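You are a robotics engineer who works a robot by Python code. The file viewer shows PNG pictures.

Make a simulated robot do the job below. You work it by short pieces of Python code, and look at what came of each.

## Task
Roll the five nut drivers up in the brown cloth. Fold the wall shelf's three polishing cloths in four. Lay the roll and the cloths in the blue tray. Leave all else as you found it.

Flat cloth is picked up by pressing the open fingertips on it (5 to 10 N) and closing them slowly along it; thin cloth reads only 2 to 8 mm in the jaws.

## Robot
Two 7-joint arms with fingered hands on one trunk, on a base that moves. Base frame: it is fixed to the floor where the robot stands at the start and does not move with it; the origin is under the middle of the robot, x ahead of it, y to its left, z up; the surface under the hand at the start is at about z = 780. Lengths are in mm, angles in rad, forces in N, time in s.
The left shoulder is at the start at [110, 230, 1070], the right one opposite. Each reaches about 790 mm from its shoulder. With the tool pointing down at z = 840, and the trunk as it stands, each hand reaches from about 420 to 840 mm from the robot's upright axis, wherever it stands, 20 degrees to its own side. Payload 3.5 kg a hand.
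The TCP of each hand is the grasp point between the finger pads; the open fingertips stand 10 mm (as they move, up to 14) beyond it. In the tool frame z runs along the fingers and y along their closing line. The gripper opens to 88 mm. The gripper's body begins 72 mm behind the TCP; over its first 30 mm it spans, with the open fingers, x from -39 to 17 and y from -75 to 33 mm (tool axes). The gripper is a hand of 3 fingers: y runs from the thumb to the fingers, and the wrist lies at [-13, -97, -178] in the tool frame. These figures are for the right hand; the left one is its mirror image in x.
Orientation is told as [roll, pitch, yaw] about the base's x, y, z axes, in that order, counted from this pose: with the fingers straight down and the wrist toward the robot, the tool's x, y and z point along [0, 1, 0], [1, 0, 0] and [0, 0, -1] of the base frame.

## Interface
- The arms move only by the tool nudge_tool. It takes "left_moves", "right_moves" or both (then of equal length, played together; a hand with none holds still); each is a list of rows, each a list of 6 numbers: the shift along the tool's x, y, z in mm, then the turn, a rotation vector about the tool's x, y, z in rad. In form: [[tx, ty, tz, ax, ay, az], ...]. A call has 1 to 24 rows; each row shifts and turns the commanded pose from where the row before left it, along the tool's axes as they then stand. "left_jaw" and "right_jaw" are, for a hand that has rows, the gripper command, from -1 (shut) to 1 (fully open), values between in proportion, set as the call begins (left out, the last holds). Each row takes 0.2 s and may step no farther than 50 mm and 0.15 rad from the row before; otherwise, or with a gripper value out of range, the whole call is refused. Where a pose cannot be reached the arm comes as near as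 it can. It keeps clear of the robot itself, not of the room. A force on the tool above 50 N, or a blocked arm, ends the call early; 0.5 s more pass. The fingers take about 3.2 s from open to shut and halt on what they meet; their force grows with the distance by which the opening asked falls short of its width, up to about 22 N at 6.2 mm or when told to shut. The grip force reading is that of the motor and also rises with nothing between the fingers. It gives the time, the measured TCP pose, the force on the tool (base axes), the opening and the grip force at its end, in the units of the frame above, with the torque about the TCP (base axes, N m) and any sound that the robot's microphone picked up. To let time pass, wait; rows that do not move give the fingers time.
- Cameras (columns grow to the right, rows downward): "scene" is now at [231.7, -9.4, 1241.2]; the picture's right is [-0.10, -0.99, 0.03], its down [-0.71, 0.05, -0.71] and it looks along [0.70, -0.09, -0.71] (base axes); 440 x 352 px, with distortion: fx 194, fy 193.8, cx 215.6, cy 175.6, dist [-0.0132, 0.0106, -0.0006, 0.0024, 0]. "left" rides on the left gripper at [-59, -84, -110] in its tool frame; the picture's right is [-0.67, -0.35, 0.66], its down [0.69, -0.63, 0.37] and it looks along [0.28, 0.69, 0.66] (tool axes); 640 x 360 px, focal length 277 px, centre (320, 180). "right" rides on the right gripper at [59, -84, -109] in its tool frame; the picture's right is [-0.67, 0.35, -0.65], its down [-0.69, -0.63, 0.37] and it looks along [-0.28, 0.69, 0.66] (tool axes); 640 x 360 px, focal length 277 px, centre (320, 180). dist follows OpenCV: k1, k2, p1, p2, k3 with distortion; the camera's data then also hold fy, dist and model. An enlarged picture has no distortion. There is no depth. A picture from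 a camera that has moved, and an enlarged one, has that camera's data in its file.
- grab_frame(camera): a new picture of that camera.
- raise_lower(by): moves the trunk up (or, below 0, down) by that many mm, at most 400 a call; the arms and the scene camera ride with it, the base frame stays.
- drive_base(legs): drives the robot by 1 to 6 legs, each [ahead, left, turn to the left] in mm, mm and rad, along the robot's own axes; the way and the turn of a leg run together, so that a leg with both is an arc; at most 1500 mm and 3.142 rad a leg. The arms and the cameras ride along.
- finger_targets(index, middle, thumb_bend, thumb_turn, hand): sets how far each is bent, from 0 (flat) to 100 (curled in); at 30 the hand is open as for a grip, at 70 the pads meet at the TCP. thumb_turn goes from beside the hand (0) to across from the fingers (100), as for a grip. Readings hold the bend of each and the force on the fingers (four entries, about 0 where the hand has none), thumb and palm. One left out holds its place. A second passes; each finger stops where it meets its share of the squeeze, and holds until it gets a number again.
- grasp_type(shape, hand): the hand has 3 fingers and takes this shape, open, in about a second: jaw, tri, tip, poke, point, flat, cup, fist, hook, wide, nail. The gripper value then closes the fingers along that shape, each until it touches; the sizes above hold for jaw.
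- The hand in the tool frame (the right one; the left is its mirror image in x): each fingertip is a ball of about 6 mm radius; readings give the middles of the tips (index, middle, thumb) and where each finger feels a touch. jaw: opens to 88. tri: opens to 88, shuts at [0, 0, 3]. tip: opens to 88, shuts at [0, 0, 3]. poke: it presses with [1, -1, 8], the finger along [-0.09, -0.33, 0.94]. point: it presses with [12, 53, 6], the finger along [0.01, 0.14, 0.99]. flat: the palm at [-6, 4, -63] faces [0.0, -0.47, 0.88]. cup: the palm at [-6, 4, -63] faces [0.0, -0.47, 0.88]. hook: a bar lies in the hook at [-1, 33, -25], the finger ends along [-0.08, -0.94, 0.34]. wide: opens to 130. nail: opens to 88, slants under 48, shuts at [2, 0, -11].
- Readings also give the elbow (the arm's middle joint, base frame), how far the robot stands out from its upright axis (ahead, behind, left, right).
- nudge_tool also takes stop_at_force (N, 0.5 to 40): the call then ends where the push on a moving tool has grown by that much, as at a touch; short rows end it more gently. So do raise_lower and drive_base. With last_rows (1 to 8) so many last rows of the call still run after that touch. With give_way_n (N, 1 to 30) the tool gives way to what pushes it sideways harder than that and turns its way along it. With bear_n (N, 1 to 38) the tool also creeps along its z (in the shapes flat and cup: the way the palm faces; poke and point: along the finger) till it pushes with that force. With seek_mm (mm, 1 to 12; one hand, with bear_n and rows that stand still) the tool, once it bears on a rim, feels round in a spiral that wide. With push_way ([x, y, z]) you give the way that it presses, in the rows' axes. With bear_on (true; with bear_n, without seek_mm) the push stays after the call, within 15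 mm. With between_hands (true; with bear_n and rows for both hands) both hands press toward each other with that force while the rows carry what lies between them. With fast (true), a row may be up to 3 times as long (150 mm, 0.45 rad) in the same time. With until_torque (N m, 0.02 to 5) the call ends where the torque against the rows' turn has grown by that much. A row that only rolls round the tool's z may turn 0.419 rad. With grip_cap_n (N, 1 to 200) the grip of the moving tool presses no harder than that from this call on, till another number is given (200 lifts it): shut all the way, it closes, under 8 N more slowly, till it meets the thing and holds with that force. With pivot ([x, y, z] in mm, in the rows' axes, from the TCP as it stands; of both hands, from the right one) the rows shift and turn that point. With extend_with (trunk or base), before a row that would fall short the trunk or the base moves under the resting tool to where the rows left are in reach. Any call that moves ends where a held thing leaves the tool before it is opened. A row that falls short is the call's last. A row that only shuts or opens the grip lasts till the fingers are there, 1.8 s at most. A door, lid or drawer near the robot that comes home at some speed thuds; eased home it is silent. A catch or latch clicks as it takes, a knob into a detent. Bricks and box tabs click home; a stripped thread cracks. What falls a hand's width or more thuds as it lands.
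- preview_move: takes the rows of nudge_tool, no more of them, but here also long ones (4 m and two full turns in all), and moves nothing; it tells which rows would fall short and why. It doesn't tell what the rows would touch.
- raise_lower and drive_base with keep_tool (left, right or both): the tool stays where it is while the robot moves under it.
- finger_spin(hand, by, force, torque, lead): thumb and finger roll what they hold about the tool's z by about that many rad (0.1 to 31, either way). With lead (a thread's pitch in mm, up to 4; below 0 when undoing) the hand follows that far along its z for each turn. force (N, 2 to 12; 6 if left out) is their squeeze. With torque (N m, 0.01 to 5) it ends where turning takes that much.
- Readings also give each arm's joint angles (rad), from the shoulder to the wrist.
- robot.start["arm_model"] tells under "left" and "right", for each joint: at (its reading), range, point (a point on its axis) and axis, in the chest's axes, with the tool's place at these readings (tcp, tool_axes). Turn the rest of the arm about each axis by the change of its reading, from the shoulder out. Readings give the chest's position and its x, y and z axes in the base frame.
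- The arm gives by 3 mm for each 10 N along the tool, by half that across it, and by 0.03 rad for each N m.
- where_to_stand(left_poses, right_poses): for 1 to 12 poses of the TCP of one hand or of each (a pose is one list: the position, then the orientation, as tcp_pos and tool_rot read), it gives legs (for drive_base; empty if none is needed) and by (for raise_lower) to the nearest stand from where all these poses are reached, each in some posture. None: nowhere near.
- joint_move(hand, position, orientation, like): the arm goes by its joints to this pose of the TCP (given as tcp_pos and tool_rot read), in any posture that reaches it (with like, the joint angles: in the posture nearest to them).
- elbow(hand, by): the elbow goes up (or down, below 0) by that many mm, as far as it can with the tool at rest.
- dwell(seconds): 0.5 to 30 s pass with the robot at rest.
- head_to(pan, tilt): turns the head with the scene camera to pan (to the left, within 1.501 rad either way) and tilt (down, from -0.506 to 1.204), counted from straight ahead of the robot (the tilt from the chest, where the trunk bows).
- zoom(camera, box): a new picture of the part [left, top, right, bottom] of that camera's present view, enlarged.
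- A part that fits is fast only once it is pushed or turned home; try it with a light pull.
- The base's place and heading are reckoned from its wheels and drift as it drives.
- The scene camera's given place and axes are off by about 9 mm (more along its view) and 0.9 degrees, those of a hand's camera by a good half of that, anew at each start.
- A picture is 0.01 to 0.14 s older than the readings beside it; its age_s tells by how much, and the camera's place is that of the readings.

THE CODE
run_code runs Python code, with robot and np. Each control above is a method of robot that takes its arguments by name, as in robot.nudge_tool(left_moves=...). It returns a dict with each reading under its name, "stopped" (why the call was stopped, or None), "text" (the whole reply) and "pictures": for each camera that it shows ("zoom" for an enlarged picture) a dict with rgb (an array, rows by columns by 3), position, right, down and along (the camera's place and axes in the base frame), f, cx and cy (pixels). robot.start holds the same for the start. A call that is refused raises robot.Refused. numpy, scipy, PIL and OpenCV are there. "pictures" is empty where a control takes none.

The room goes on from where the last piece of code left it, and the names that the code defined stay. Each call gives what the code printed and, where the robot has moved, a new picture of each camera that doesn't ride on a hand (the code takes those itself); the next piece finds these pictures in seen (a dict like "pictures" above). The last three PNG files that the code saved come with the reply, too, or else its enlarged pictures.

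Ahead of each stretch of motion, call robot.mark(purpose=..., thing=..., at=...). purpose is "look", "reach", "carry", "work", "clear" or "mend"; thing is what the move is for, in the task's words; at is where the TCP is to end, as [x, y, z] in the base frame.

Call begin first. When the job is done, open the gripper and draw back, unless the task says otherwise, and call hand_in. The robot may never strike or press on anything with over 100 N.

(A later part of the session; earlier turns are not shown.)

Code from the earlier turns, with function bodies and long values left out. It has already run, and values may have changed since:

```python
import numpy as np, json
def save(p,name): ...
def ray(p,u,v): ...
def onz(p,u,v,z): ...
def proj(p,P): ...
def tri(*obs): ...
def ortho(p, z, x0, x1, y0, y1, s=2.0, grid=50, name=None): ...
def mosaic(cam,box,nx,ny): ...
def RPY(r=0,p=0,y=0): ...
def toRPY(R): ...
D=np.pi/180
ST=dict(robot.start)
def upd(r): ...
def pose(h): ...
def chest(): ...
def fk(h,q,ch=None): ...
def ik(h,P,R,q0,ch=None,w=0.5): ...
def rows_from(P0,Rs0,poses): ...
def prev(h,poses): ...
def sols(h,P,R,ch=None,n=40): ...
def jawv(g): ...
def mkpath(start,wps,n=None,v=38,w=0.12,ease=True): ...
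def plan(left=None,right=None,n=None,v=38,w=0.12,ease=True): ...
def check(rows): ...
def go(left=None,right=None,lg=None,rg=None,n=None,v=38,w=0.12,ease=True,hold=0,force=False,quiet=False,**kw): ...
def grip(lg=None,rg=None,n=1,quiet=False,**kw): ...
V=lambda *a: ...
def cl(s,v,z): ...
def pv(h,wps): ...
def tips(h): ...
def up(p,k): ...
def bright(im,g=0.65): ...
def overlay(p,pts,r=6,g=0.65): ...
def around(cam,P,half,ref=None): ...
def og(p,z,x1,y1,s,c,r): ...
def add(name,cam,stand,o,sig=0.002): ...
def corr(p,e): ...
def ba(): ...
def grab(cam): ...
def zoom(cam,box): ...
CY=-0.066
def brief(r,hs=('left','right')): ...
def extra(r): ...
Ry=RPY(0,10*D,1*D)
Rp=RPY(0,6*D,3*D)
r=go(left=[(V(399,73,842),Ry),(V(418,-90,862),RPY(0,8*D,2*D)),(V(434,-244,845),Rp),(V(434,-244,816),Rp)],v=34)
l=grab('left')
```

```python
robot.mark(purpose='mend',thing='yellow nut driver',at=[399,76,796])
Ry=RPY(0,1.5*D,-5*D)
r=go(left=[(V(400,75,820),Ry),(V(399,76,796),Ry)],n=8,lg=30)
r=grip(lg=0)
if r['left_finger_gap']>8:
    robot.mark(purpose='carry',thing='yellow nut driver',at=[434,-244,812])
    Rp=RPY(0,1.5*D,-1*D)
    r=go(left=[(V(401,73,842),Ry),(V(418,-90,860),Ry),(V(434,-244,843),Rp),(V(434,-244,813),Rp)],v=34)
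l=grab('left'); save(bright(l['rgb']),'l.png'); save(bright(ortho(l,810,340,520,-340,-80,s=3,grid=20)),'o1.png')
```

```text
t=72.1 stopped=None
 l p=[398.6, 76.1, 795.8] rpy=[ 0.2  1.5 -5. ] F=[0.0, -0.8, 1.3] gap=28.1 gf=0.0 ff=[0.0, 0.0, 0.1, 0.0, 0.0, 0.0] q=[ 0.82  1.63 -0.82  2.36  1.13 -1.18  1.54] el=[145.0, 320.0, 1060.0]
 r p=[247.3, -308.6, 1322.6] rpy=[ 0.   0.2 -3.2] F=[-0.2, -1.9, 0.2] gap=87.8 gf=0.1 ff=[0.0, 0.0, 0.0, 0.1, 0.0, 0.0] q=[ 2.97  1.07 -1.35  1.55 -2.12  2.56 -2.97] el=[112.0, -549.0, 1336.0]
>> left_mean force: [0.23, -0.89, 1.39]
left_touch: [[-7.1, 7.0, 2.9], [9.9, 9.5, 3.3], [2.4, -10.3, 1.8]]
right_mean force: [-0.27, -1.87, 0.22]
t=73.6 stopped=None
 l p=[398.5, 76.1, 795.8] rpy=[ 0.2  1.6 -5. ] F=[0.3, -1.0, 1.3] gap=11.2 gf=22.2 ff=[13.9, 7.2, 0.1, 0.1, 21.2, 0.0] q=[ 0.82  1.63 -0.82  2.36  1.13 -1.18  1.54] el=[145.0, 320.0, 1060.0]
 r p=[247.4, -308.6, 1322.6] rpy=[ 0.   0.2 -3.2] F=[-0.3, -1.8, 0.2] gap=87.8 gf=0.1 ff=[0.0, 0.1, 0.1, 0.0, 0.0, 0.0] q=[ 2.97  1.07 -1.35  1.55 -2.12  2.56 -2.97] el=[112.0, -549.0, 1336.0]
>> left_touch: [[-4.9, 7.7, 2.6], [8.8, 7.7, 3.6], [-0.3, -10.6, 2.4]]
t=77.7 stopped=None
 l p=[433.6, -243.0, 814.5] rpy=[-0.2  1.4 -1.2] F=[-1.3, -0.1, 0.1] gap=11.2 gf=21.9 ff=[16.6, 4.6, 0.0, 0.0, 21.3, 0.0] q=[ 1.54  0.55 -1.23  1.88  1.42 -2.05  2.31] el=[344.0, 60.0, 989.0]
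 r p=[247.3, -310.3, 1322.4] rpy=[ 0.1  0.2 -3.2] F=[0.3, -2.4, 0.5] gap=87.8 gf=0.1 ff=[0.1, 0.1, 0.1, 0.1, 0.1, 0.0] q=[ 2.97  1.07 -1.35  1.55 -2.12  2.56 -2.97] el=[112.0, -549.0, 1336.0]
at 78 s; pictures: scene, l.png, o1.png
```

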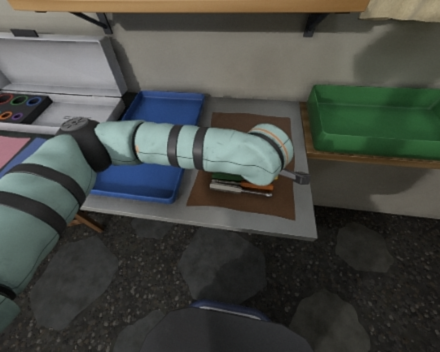

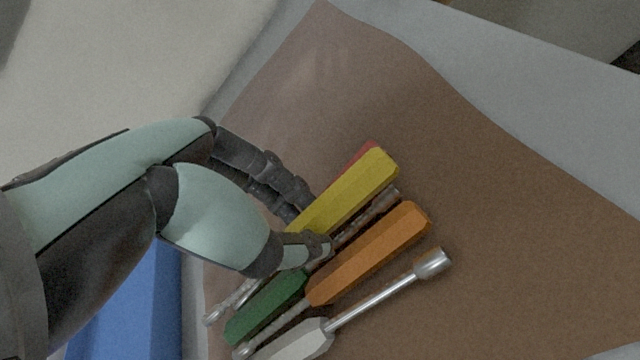

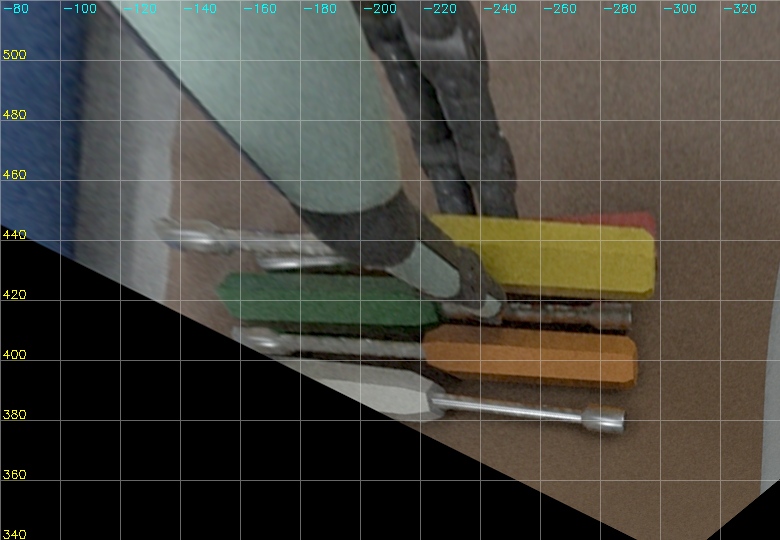

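```python
r=go(left=[(V(433,-244,810.5),RPY(0,1.5*D,0))],n=2,quiet=True)
robot.mark(purpose='clear',thing='yellow nut driver',at=[430,-240,850])
r=grip(lg=34,quiet=True)
robot.mark(purpose='reach',thing='brown cloth',at=[367,-103,793])
r=go(left=[(V(432,-242,845),RPY(0,1.5*D,0)),(V(390,-150,858),RPY(0,0,CY/2)),(V(367,-103,835),RPY(0,0,CY))],v=36)
b=ortho(around('scene',cl(100,0,790),70),793,300,500,-360,-60,s=3,grid=20); save(bright(b),'o2.png')
q0=np.array(ST['right_joint angles'])
qt,e=ik('right',V(354,-330,890),RPY(0,0,CY),V(1.1,0.7,-0.95,2.1,1.2,-2.1,2.0),w=2); print(qt,e,fk('right',qt)[2][3])
for t in np.linspace(0,1,11):
    p,T,pp=fk('right',q0+(qt-q0)*t); print(round(t,1),p.round(0),pp[5].round(0),pp[3].round(0))
```

```text
>> left_touch: [[-4.9, 10.9, 4.1], [7.5, 8.7, 3.6], [-2.6, -8.9, 1.9]]
>> left_mean force: [-1.46, 0.51, 0.91]
right_mean force: [0.33, -2.51, 0.45]
t=81.9 stopped=None
 l p=[367.0, -102.3, 836.0] rpy=[ 0.1  0.  -3.7] F=[-1.5, -1.9, 1.2] gap=32.2 gf=0.1 ff=[0.1, 0.0, 0.0, 0.0, 0.0, 0.0] q=[ 1.39  1.03 -1.14  2.46  1.47 -2.08  2.36] el=[296.0, 202.0, 1009.0]
 r p=[247.4, -309.5, 1322.5] rpy=[ 0.   0.2 -3.2] F=[-0.2, -1.4, 0.2] gap=87.8 gf=0.0 ff=[0.0, 0.0, 0.0, 0.0, 0.1, 0.1] q=[ 2.97  1.07 -1.35  1.55 -2.12  2.56 -2.97] el=[112.0, -549.0, 1336.0]
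[ 1.47  1.   -1.    2.44  1.75 -2.25  2.44] 0.047486525622415274 [ 261.98 -620.86 1028.21]
0.0 [ 243. -310. 1325.] [ 146. -317. 1503.] [ 112. -549. 1336.]
0.1 [ 273. -252. 1284.] [ 192. -306. 1462.] [ 146. -551. 1319.]
0.2 [ 269. -180. 1257.] [ 231. -299. 1417.] [ 177. -555. 1298.]
0.3 [ 254. -123. 1263.] [ 261. -296. 1369.] [ 204. -561. 1273.]
0.4 [ 266.  -95. 1291.] [ 283. -295. 1319.] [ 228. -567. 1244.]
0.5 [ 321.  -98. 1299.] [ 296. -298. 1270.] [ 247. -574. 1212.]
0.6 [ 392. -124. 1255.] [ 301. -302. 1222.] [ 261. -583. 1177.]
0.7 [ 440. -164. 1161.] [ 299. -309. 1177.] [ 270. -592. 1140.]
0.8 [ 442. -214. 1050.] [ 290. -317. 1136.] [ 273. -601. 1103.]
0.9 [ 406. -272.  953.] [ 276. -326. 1099.] [ 270. -611. 1065.]
1.0 [ 354. -330.  890.] [ 257. -336. 1068.] [ 262. -621. 1028.]
at 82 s; pictures: scene, o2.png
```

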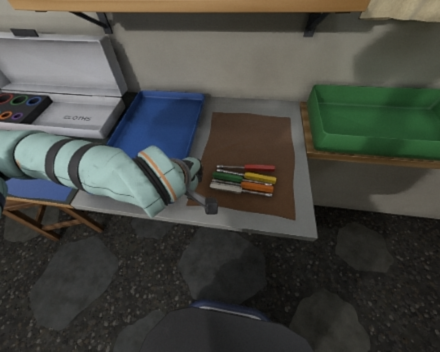

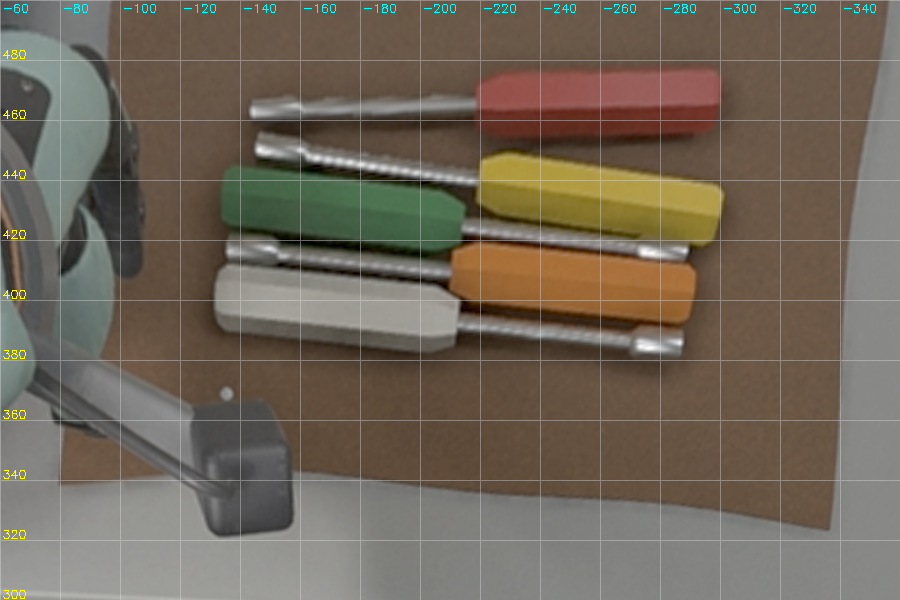

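```python
robot.mark(purpose='reach',thing='brown cloth',at=[354,-316,793])
r=upd(robot.joint_move(hand='right',position=[355,-320,875],orientation=[0,0,CY],like=[1.3,0.9,-0.95,2.4,1.55,-2.25,2.35])); print(extra(r)); print(brief(r))
r=go(right=[(V(354,-316,820),RPY(0,0,CY))],left=[(V(367,-102,820),RPY(0,0,CY))],rg=33,n=10)
l=grab('left'); rr=grab('right')
save(bright(np.vstack([l['rgb'],rr['rgb']])),'l.png')
save(bright(np.hstack([ortho(l,784,300,500,-220,-40,s=3,grid=20),ortho(rr,784,300,500,-380,-200,s=3,grid=20)])),'o1.png')
```

```text
t=87.9 stopped=None
 l p=[366.8, -102.1, 835.6] rpy=[ 0.1  0.1 -3.7] F=[-2.1, -1.2, 1.5] gap=32.2 gf=0.1 ff=[0.0, 0.0, 0.1, 0.0, 0.0, 0.1] q=[ 1.39  1.03 -1.14  2.46  1.47 -2.08  2.36] el=[296.0, 202.0, 1009.0]
 r p=[355.2, -319.6, 875.2] rpy=[ 0.1  0.2 -3.6] F=[2.6, -1.9, 0.9] gap=87.8 gf=0.0 ff=[0.0, 0.1, 0.0, 0.0, 0.0, 0.0] q=[ 1.46  0.95 -1.03  2.44  1.72 -2.27  2.48] el=[268.0, -611.0, 1018.0]
t=90.4 stopped=None
 l p=[367.0, -102.3, 820.1] rpy=[ 0.1  0.1 -3.7] F=[-1.6, -1.5, 1.6] gap=32.2 gf=0.0 ff=[0.0, 0.0, 0.0, 0.0, 0.1, 0.0] q=[ 1.35  1.02 -1.16  2.45  1.4  -2.06  2.34] el=[293.0, 202.0, 997.0]
 r p=[354.0, -316.5, 819.6] rpy=[ 0.2 -0.1 -4.1] F=[0.5, 0.1, 2.8] gap=33.6 gf=0.1 ff=[0.0, 0.0, 0.1, 0.0, 0.0, 0.1] q=[ 1.31  0.89 -1.11  2.42  1.47 -2.23  2.45] el=[258.0, -608.0, 971.0]
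at 90 s; pictures: scene, l.png, o1.png
```

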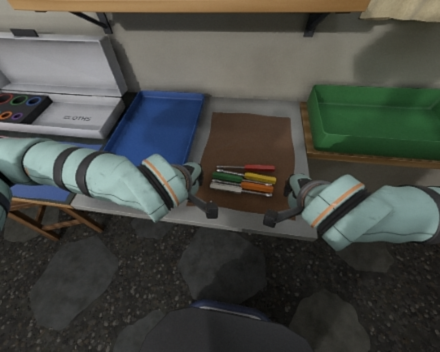

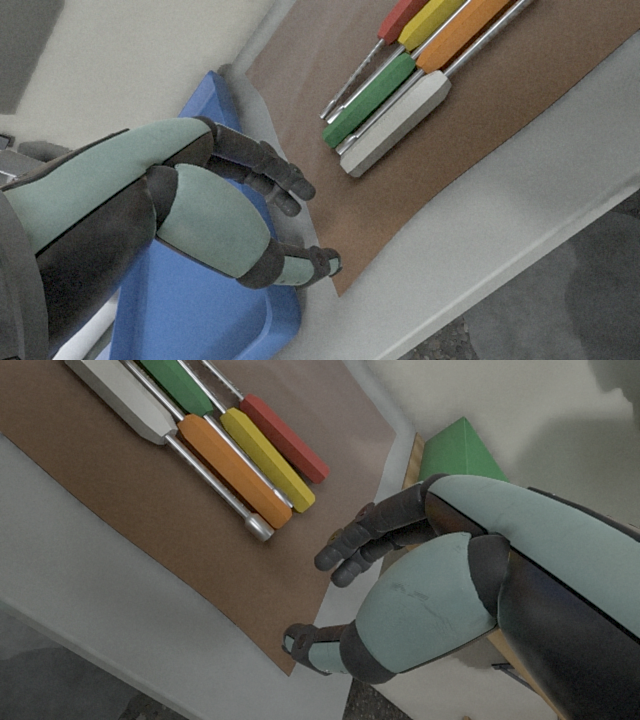

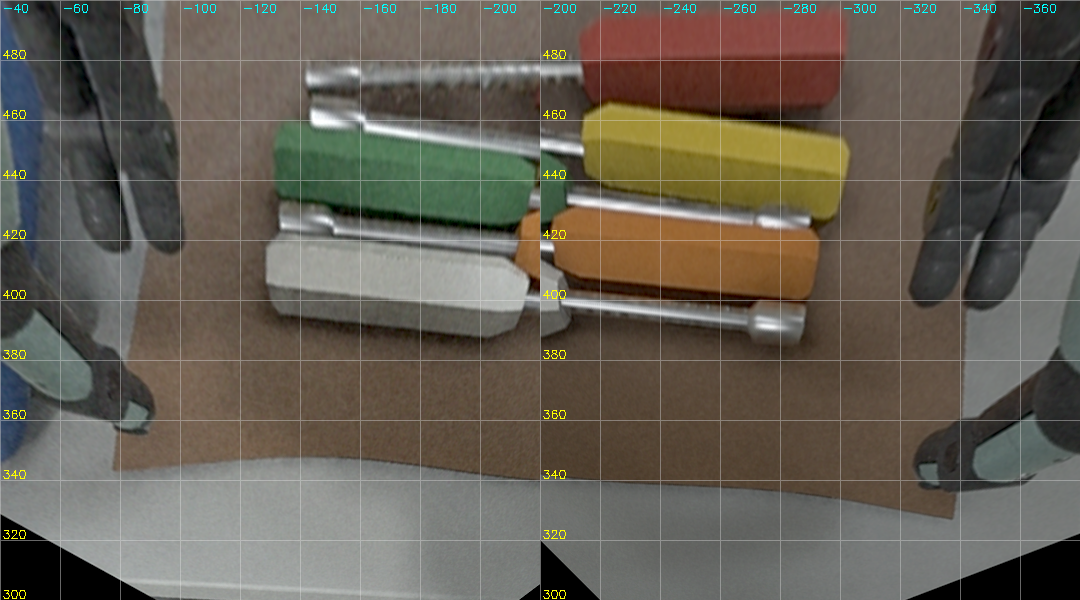

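```python
r=go(right=[(V(360,-314,795),RPY(0,0,CY))],left=[(V(375,-106,795),RPY(0,0,CY))],n=4,quiet=True)
r=grip(lg=33,rg=33,n=5,bear_n=6)
l=grab('left'); rr=grab('right')
save(bright(np.vstack([l['rgb'],rr['rgb']])),'l.png')
```

```text
>> left_mean force: [-2.35, -0.29, 2.21]
right_mean force: [0.89, -2.92, 3.19]
t=93.1 stopped=None
 l p=[375.2, -106.3, 790.8] rpy=[-0.1 -0.3 -4.1] F=[-2.1, -0.6, 5.0] gap=33.0 gf=0.1 ff=[0.1, 0.0, 0.0, 0.1, 0.0, 0.0] q=[ 1.26  0.98 -1.19  2.39  1.25 -1.99  2.27] el=[287.0, 201.0, 973.0]
 r p=[360.3, -313.9, 790.3] rpy=[-0.3 -0.1 -3.6] F=[0.7, -2.6, 7.3] gap=34.0 gf=0.1 ff=[0.0, 0.0, 0.0, 0.0, 0.1, 0.0] q=[ 1.22  0.85 -1.12  2.35  1.32 -2.18  2.35] el=[249.0, -605.0, 943.0]
at 93 s; pictures: scene, l.png
```

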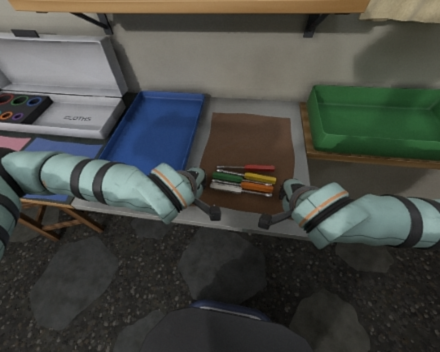

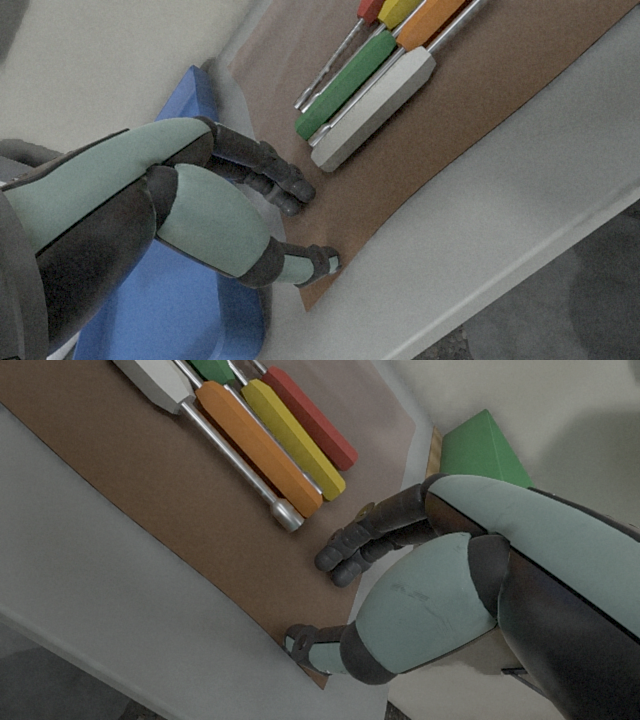

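```python
rows=[[0,2.2,0,0,0,0]]*6+[[0]*6]*4
r=upd(robot.nudge_tool(left_moves=rows,right_moves=rows,left_jaw=-1,right_jaw=-1,bear_n=6)); print(extra(r)); print(brief(r))
def hands(name='l.png',zoomed=False):
    l=grab('left'); rr=grab('right')
    save(bright(np.vstack([l['rgb'],rr['rgb']])),name); return l,rr
def tipzoom(name='t.png',half=100):
    a=around('left',pose('left')[0],half); b=around('right',pose('right')[0],half)
    save(bright(np.vstack([a['rgb'],b['rgb']])),name); return a,b
hands(); tipzoom();
```

```text
left_mean force: [-2.66, -2.14, 7.19]
right_mean force: [-0.37, -0.41, 6.63]
t=95.6 stopped=None
 l p=[388.2, -107.8, 792.2] rpy=[-0.2 -0.2 -4.1] F=[-3.3, -3.2, 7.0] gap=0.0 gf=21.6 ff=[0.1, 0.0, 0.0, 0.0, 0.1, 0.0] q=[ 1.27  0.98 -1.17  2.34  1.25 -1.95  2.22] el=[289.0, 199.0, 974.0]
 r p=[372.9, -313.7, 791.2] rpy=[-0.2 -0.1 -3.6] F=[0.0, 1.4, 4.3] gap=0.0 gf=22.0 ff=[0.0, 0.1, 0.0, 0.0, 0.0, 0.0] q=[ 1.22  0.85 -1.1   2.31  1.31 -2.14  2.29] el=[250.0, -605.0, 944.0]
at 96 s; pictures: scene, l.png, t.png
```

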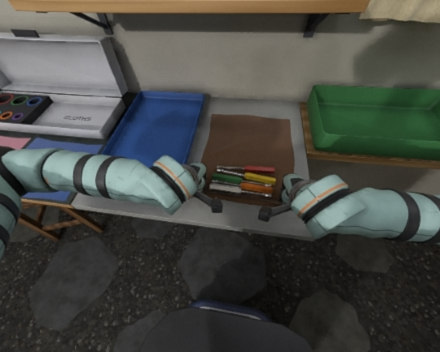

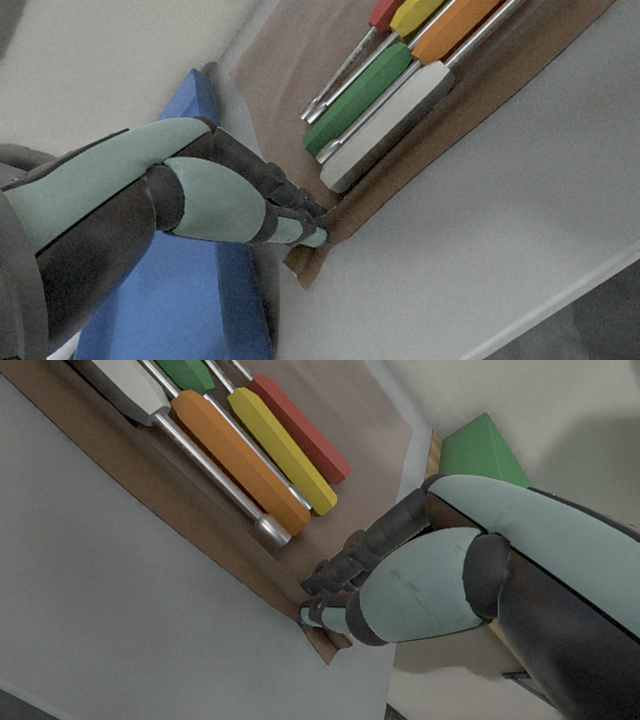

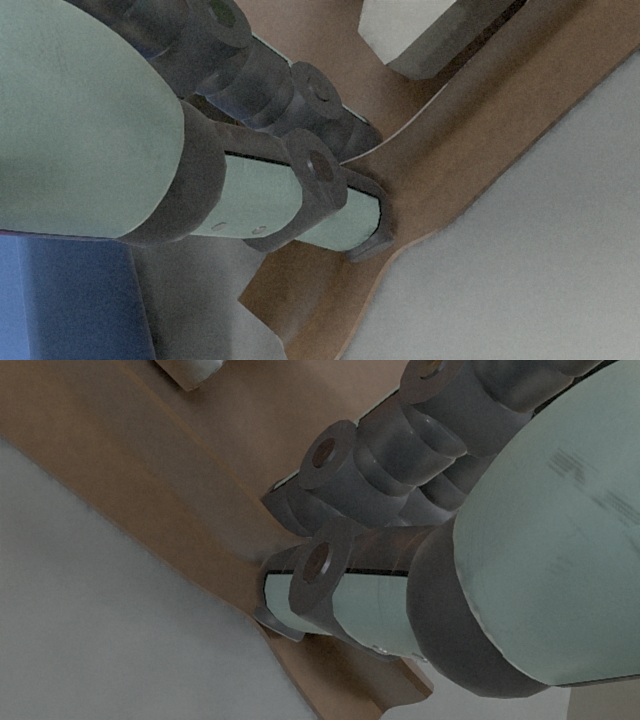

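```python
def both(seq,vl=104.5,vr=-102.5):
    return dict(left=[(cl(s,vl,z),RPY(0,p*D,CY)) for s,z,p in seq],right=[(cl(s,vr,z),RPY(0,p*D,CY)) for s,z,p in seq])
robot.mark(purpose='work',thing='brown cloth',at=list(cl(160,104,830)))
r=go(**both([(47,820,0),(66,845,6),(95,853,14)]),v=10)
hands(); 
def sc(P,half=60,name='s.png',k=2):
    s=up(around('scene',P,half),k); save(bright(s['rgb']),name); return s
sc(cl(100,0,800));
```

```text
t=98.6 stopped=None
 l p=[437.0, -111.4, 850.6] rpy=[ 0.2 13.9 -3.7] F=[-1.7, -2.9, -0.6] gap=0.0 gf=21.9 ff=[0.0, 0.1, 0.0, 0.0, 0.1, 0.1] q=[ 1.47  0.97 -1.05  2.04  1.73 -1.92  1.95] el=[311.0, 181.0, 1024.0]
 r p=[424.2, -317.7, 851.4] rpy=[-0.1 13.9 -3.6] F=[1.3, 1.6, 1.1] gap=0.0 gf=22.5 ff=[0.1, 0.0, 0.0, 0.0, 0.0, 0.0] q=[ 1.42  0.86 -0.96  2.01  1.75 -2.08  2.05] el=[275.0, -594.0, 998.0]
at 99 s; pictures: scene, l.png, s.png
```

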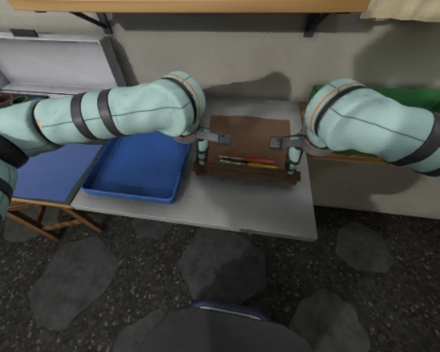

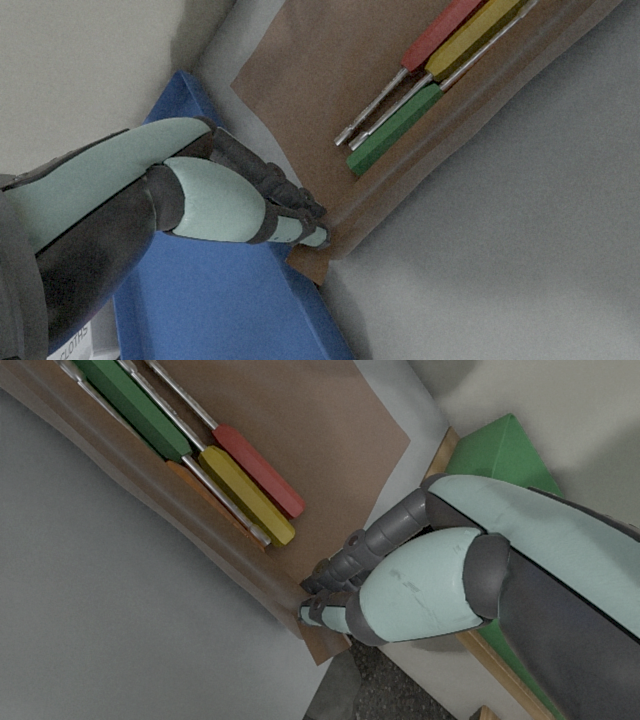

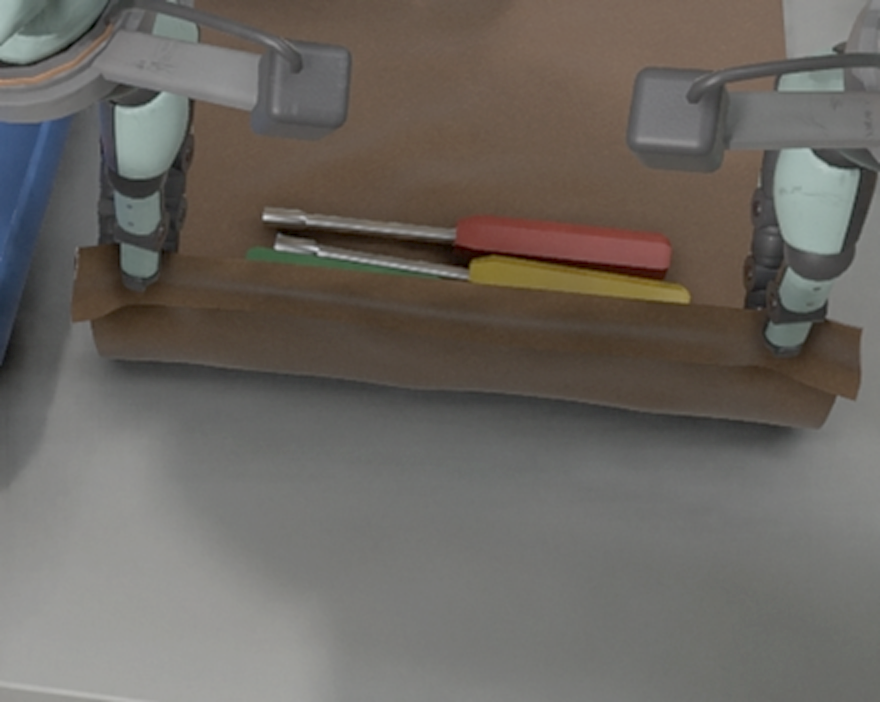

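```python
def views(z,x0,x1,y0,y1,s=2,name='o1.png',cams=('scene','left','right'),grid=20):
    ims=[]
    for c in cams:
        if c=='scene':
            ref=grab('scene'); uv=proj(ref,np.array([[x,y,z] for x in(x0,x1) for y in(y0,y1)],float))
            l_,t_=np.maximum(uv.min(0)-2,0); r_,b_=np.minimum(uv.max(0)+2,[440,352]); p=zoom('scene',[l_,t_,r_,b_])
        else: p=grab(c)
        ims.append(ortho(p,z,x0,x1,y0,y1,s=s,grid=grid))
    im=np.vstack(ims) if (y1-y0)>1.3*(x1-x0) else np.hstack(ims)
    save(bright(im),name)
views(792,380,560,-380,-60,s=2.4)
```

```text
at 99 s; pictures: o1.png
```

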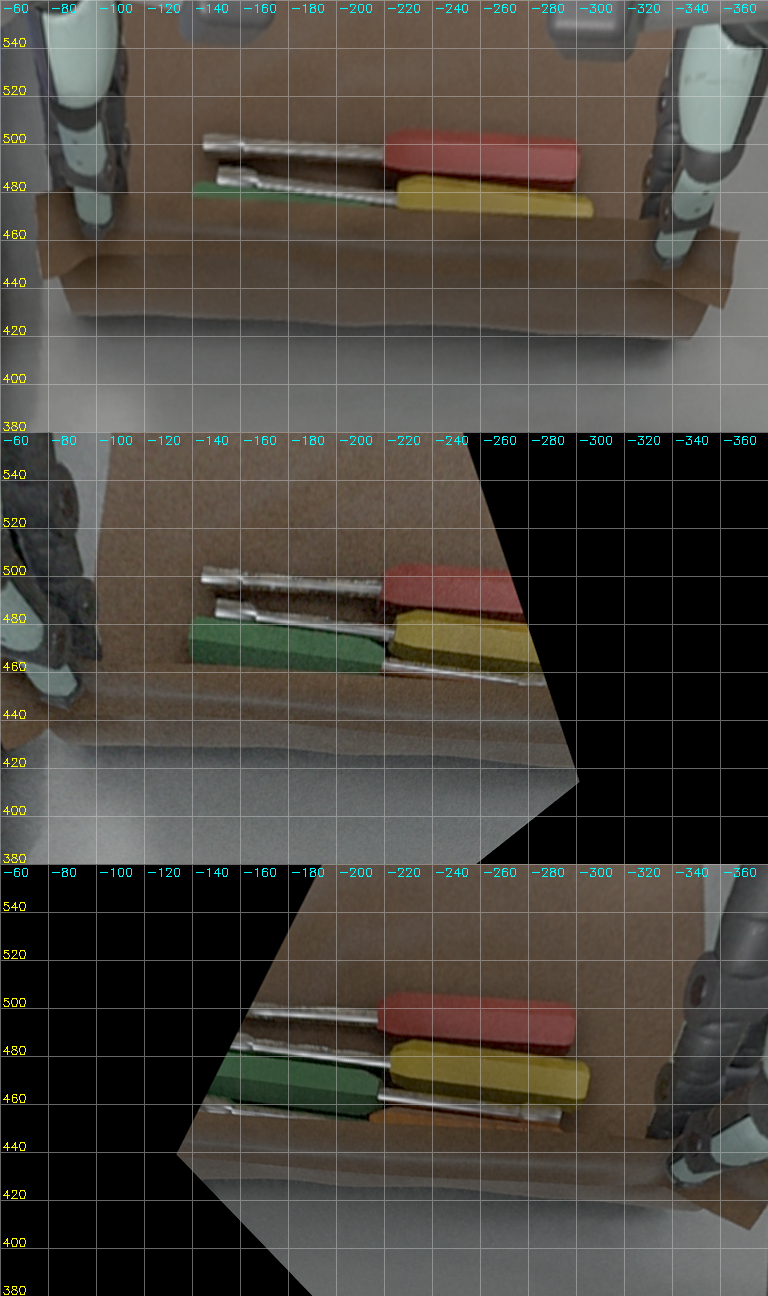

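```python
r=go(**both([(130,842,28),(168,818,45)]),v=12,w=0.09)
hands(); sc(cl(140,0,800)); views(800,400,600,-380,-60,s=2.2)
```

```text
t=100.8 stopped=None
 l p=[510.8, -115.9, 818.1] rpy=[-0.3 45.1 -3.8] F=[-0.8, -2.5, -1.2] gap=0.0 gf=22.3 ff=[0.0, 0.1, 0.0, 0.0, 0.0, 0.1] q=[ 1.59  0.63 -1.1   1.08  2.2  -2.09  1.46] el=[345.0, 81.0, 1015.0]
 r p=[496.6, -322.4, 817.3] rpy=[ 0.1 45.3 -3.7] F=[-0.5, 3.3, 1.0] gap=0.0 gf=21.6 ff=[0.0, 0.0, 0.1, 0.0, 0.0, 0.0] q=[ 1.54  0.56 -0.96  1.06  2.14 -2.21  1.56] el=[312.0, -502.0, 997.0]
at 101 s; pictures: scene, l.png, s.png, o1.png
```

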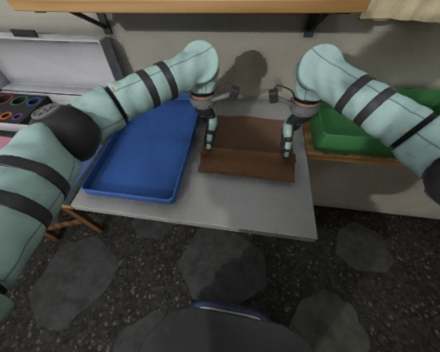

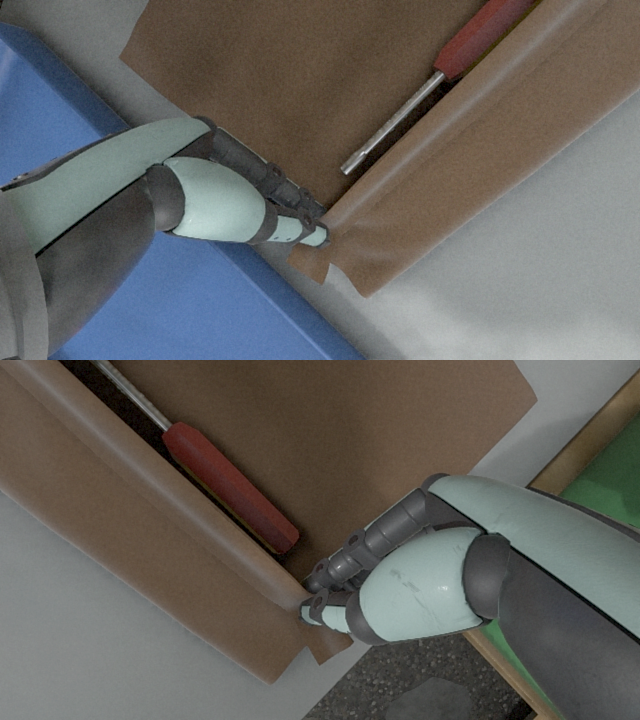

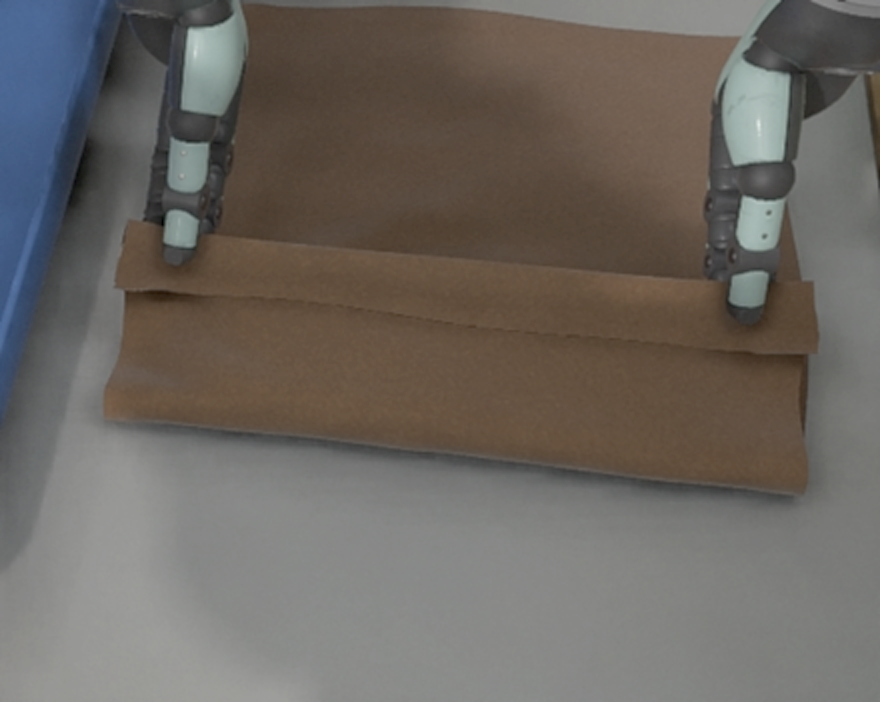

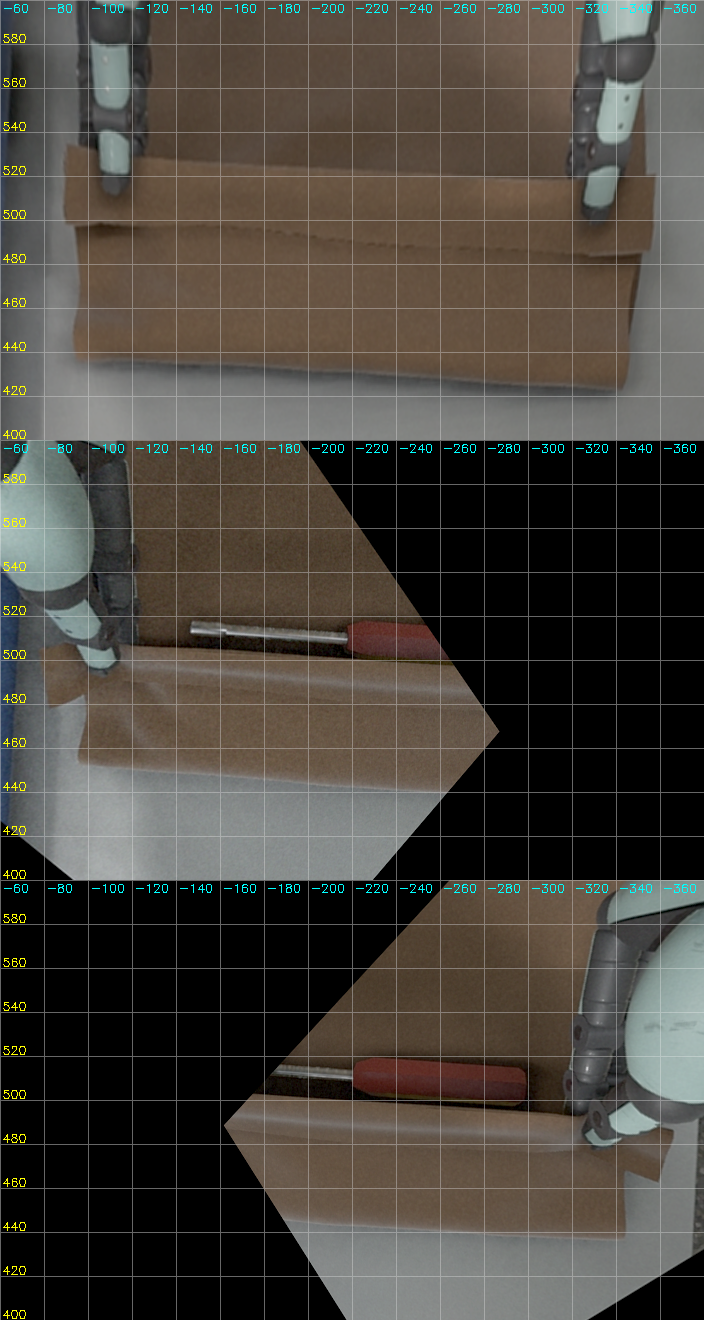

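```python
r=go(**both([(188,812,42)]),n=3,quiet=True)
robot.mark(purpose='clear',thing='brown cloth',at=list(cl(200,104,850)))
r=grip(lg=22,rg=22,quiet=True)
r=go(**both([(205,826,40),(205,858,25)]),n=5)
hands(); sc(cl(140,0,800)); views(800,400,600,-380,-60,s=2.2)
```

```text
>> left_mean force: [-0.79, -0.24, -1.43]
right_mean force: [0.99, -0.91, 0.18]
t=105.1 stopped=None
 l p=[546.6, -118.7, 858.5] rpy=[-0.1 25.3 -3.9] F=[0.3, -0.3, -1.0] gap=21.4 gf=0.0 ff=[0.0, 0.0, 0.1, 0.1, 0.0, 0.0] q=[ 1.61  0.74 -1.05  1.32  1.89 -1.9   1.48] el=[341.0, 109.0, 1033.0]
 r p=[534.1, -325.3, 858.2] rpy=[ 0.1 25.2 -4.2] F=[0.3, -1.8, 0.6] gap=24.3 gf=0.0 ff=[0.0, 0.0, 0.0, 0.0, 0.1, 0.0] q=[ 1.55  0.65 -0.92  1.3   1.84 -2.02  1.57] el=[308.0, -528.0, 1012.0]
at 105 s; pictures: scene, l.png, s.png, o1.png
```

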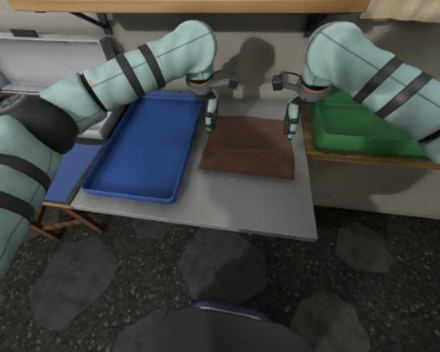

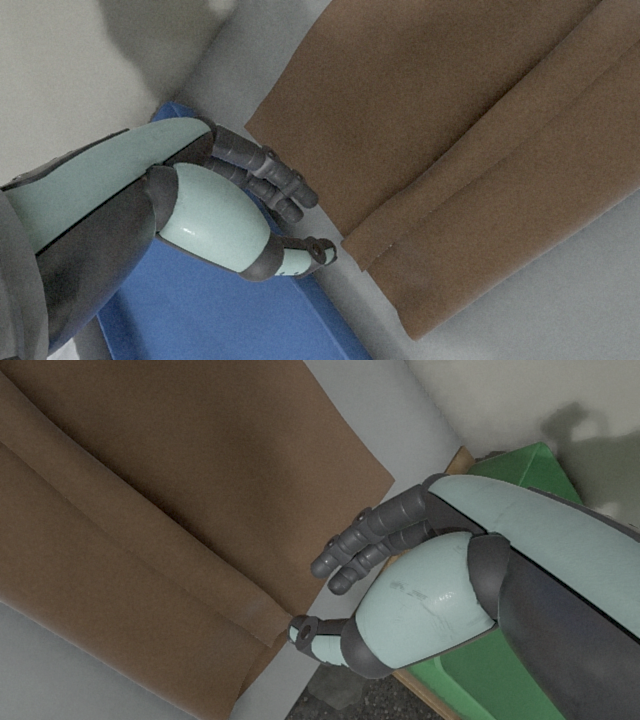

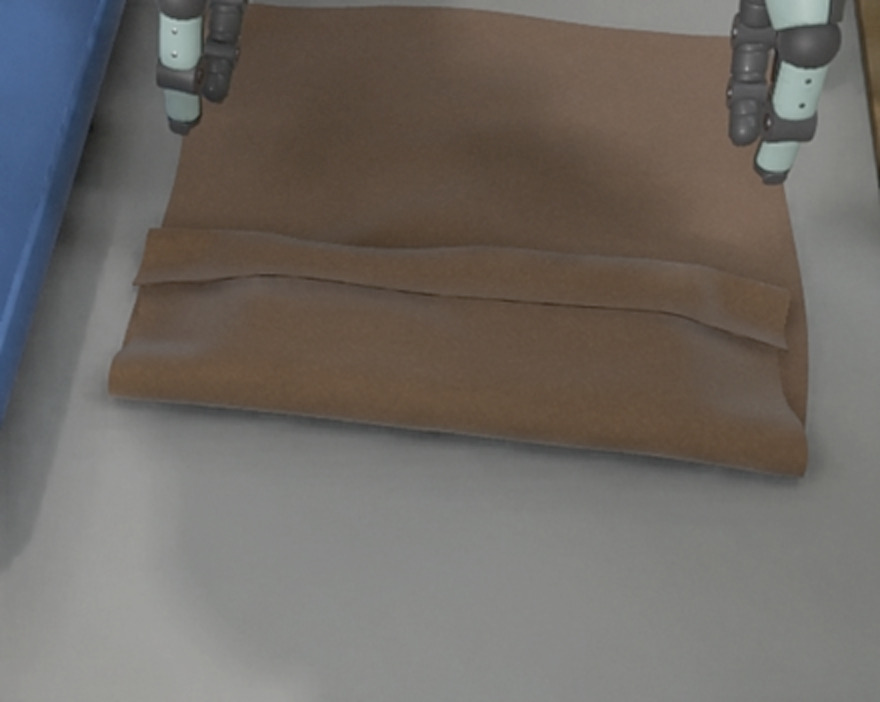

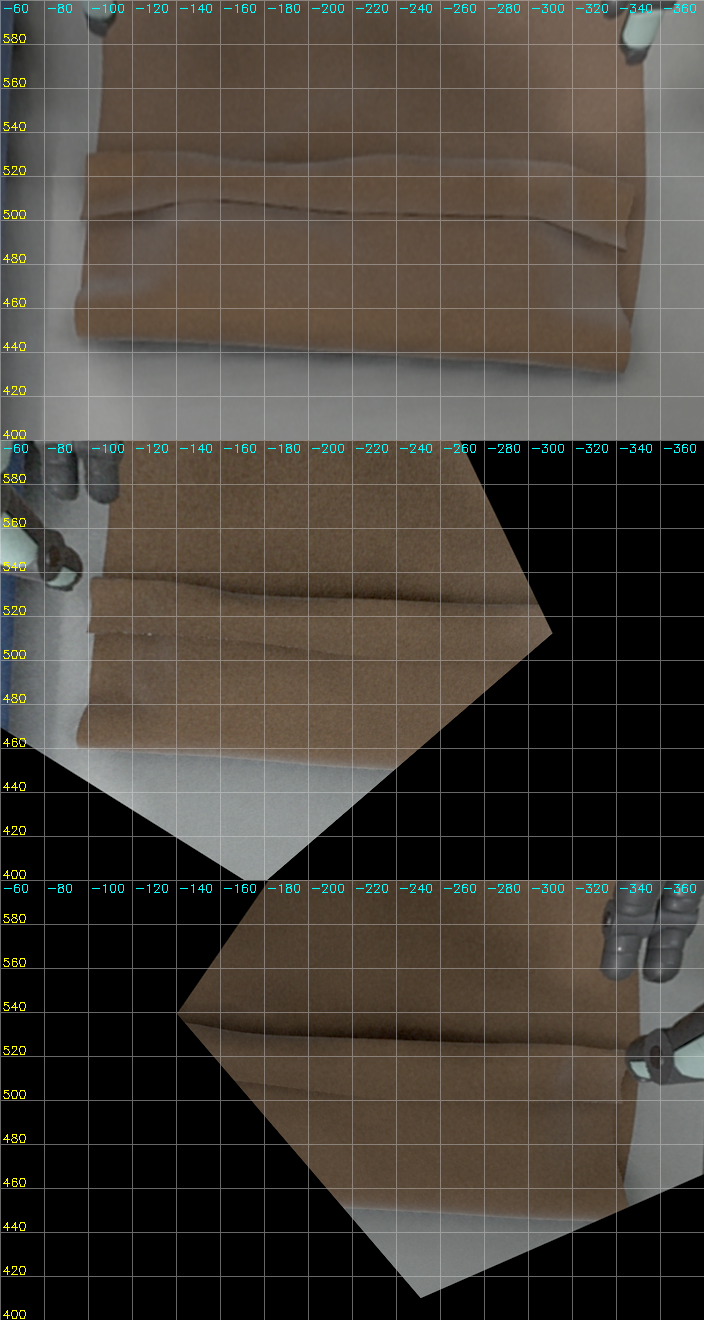

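```python
def RL(p,r=17,y=CY): return RPY(-r*D,p*D,y)
def RR(p,r=17,y=CY): return RPY(r*D,p*D,y)
robot.mark(purpose='reach',thing='brown cloth with the nut drivers',at=[491,-165,795])
r=go(left=[(V(505,-145,862),RL(8,12)),(V(491,-160,828),RL(0))],right=[(V(497,-300,862),RR(8,12)),(V(486,-281,828),RR(0))],lg=88,rg=88,n=12,hold=1)
hands(); views(795,400,600,-380,-60,s=2.2)
print(tips('left'),tips('right'))
```

```text
t=108.2 stopped=None
 l p=[491.7, -160.0, 827.3] rpy=[-16.8  -0.1  -3.9] F=[-1.9, 0.5, 2.0] gap=79.8 gf=0.1 ff=[0.0, 0.0, 0.0, 0.1, 0.1, 0.0] q=[ 1.26  0.88 -0.95  1.97  1.2  -1.51  1.84] el=[298.0, 179.0, 964.0]
 r p=[485.1, -281.2, 827.4] rpy=[16.6 -0.2 -3.5] F=[2.1, -0.7, 0.5] gap=88.0 gf=0.0 ff=[0.1, 0.0, 0.0, 0.0, 0.0, 0.1] q=[ 1.19  0.77 -0.84  1.95  1.18 -1.65  1.84] el=[255.0, -589.0, 932.0]
[[ 540.8  -169.1   826.73]
 [ 541.68 -154.87  821.7 ]
 [ 441.3  -156.86  826.24]] [[ 534.34 -278.83  827.06]
 [ 534.71 -292.71  820.95]
 [ 433.99 -278.25  825.73]]
at 109 s; pictures: scene, l.png, o1.png
```

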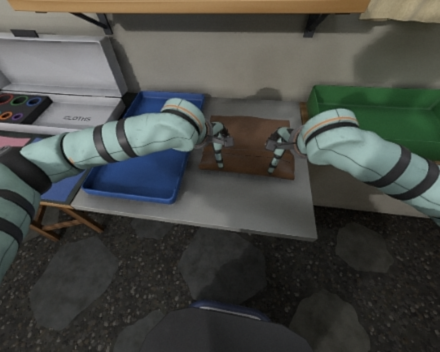

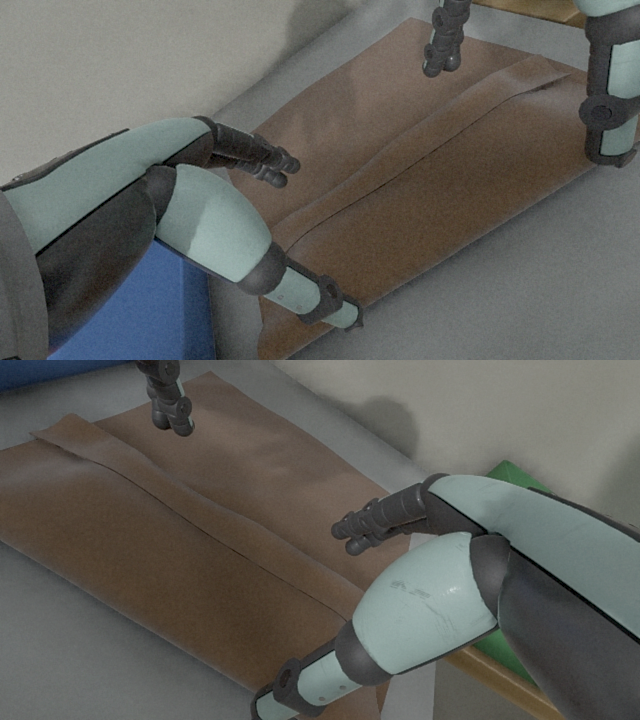

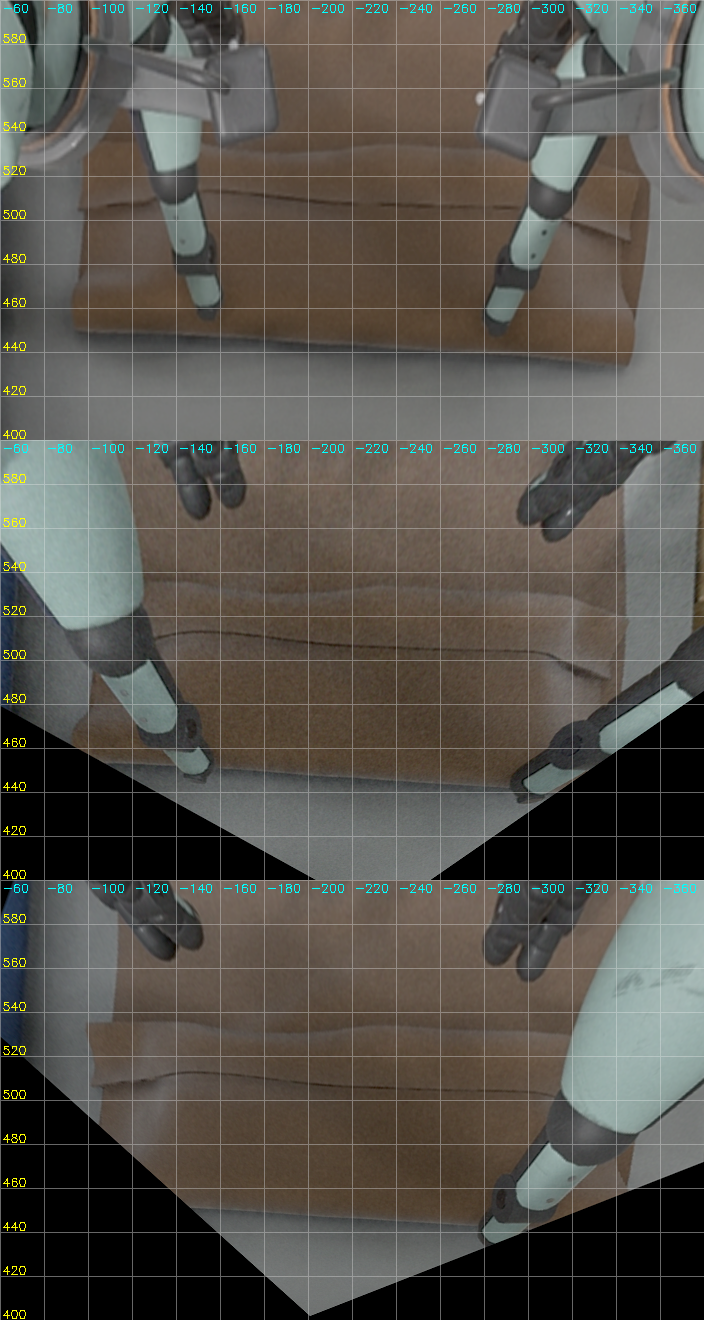

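```python
r=go(left=[(V(491.5,-166,815),RL(0)),(V(491.5,-168,795.5),RL(0))],right=[(V(485,-276,815),RR(0)),(V(485,-274,795.8),RR(0))],n=5)
robot.mark(purpose='work',thing='brown cloth with the nut drivers',at=[480,-168,795])
rows=[[0,-1.8,0,0,0,0]]*6+[[0]*6]*4
r=upd(robot.nudge_tool(left_moves=rows,right_moves=rows,left_jaw=-1,right_jaw=-1)); print(extra(r)); print(brief(r))
hands(); sc(cl(140,0,800)); print(tips('left'),tips('right'))
```

```text
t=112.5 stopped=None
 l p=[491.4, -167.8, 795.8] rpy=[-16.8  -0.1  -3.9] F=[-1.4, -1.0, 3.1] gap=79.8 gf=0.0 ff=[0.0, 0.0, 0.0, 0.1, 0.1, 0.0] q=[ 1.21  0.84 -0.98  1.93  1.1  -1.46  1.83] el=[295.0, 171.0, 944.0]
 r p=[485.6, -274.0, 795.5] rpy=[17.1 -0.1 -4. ] F=[-0.6, -1.4, 0.6] gap=88.0 gf=0.0 ff=[0.0, 0.0, 0.0, 0.0, 0.1, 0.1] q=[ 1.14  0.72 -0.87  1.91  1.08 -1.59  1.83] el=[249.0, -582.0, 913.0]
left_mean force: [-1.9, -1.17, 9.12]
left_touch: [[-1.0, 19.2, 8.0], [10.1, 21.0, 3.8], [1.1, -6.2, 5.0]]
right_mean force: [2.44, -1.55, 2.8]
right_touch: [[5.7, 43.3, 3.8], [-8.6, 42.3, 3.2], [-1.5, -22.4, 5.6]]
t=115.0 stopped=None
 l p=[479.1, -167.5, 802.2] rpy=[-17.3  -0.5  -3.7] F=[-3.4, -2.0, 14.7] gap=29.8 gf=19.8 ff=[6.6, 4.0, 0.0, 0.1, 1.8, 0.0] q=[ 1.2   0.85 -0.98  1.98  1.1  -1.48  1.87] el=[292.0, 175.0, 945.0]
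 r p=[473.0, -272.9, 800.2] rpy=[17.2 -0.2 -4. ] F=[2.1, -1.0, 11.4] gap=56.2 gf=22.2 ff=[8.9, 4.9, 0.0, 0.0, 3.7, 0.0] q=[ 1.13  0.73 -0.87  1.95  1.08 -1.62  1.86] el=[247.0, -584.0, 913.0]
[[ 497.33 -175.32  802.65]
 [ 503.97 -160.03  798.23]
 [ 471.2  -167.14  803.33]] [[ 519.87 -270.77  798.45]
 [ 518.59 -283.51  794.81]
 [ 449.54 -268.69  798.62]]
at 116 s; pictures: scene, l.png, s.png
```

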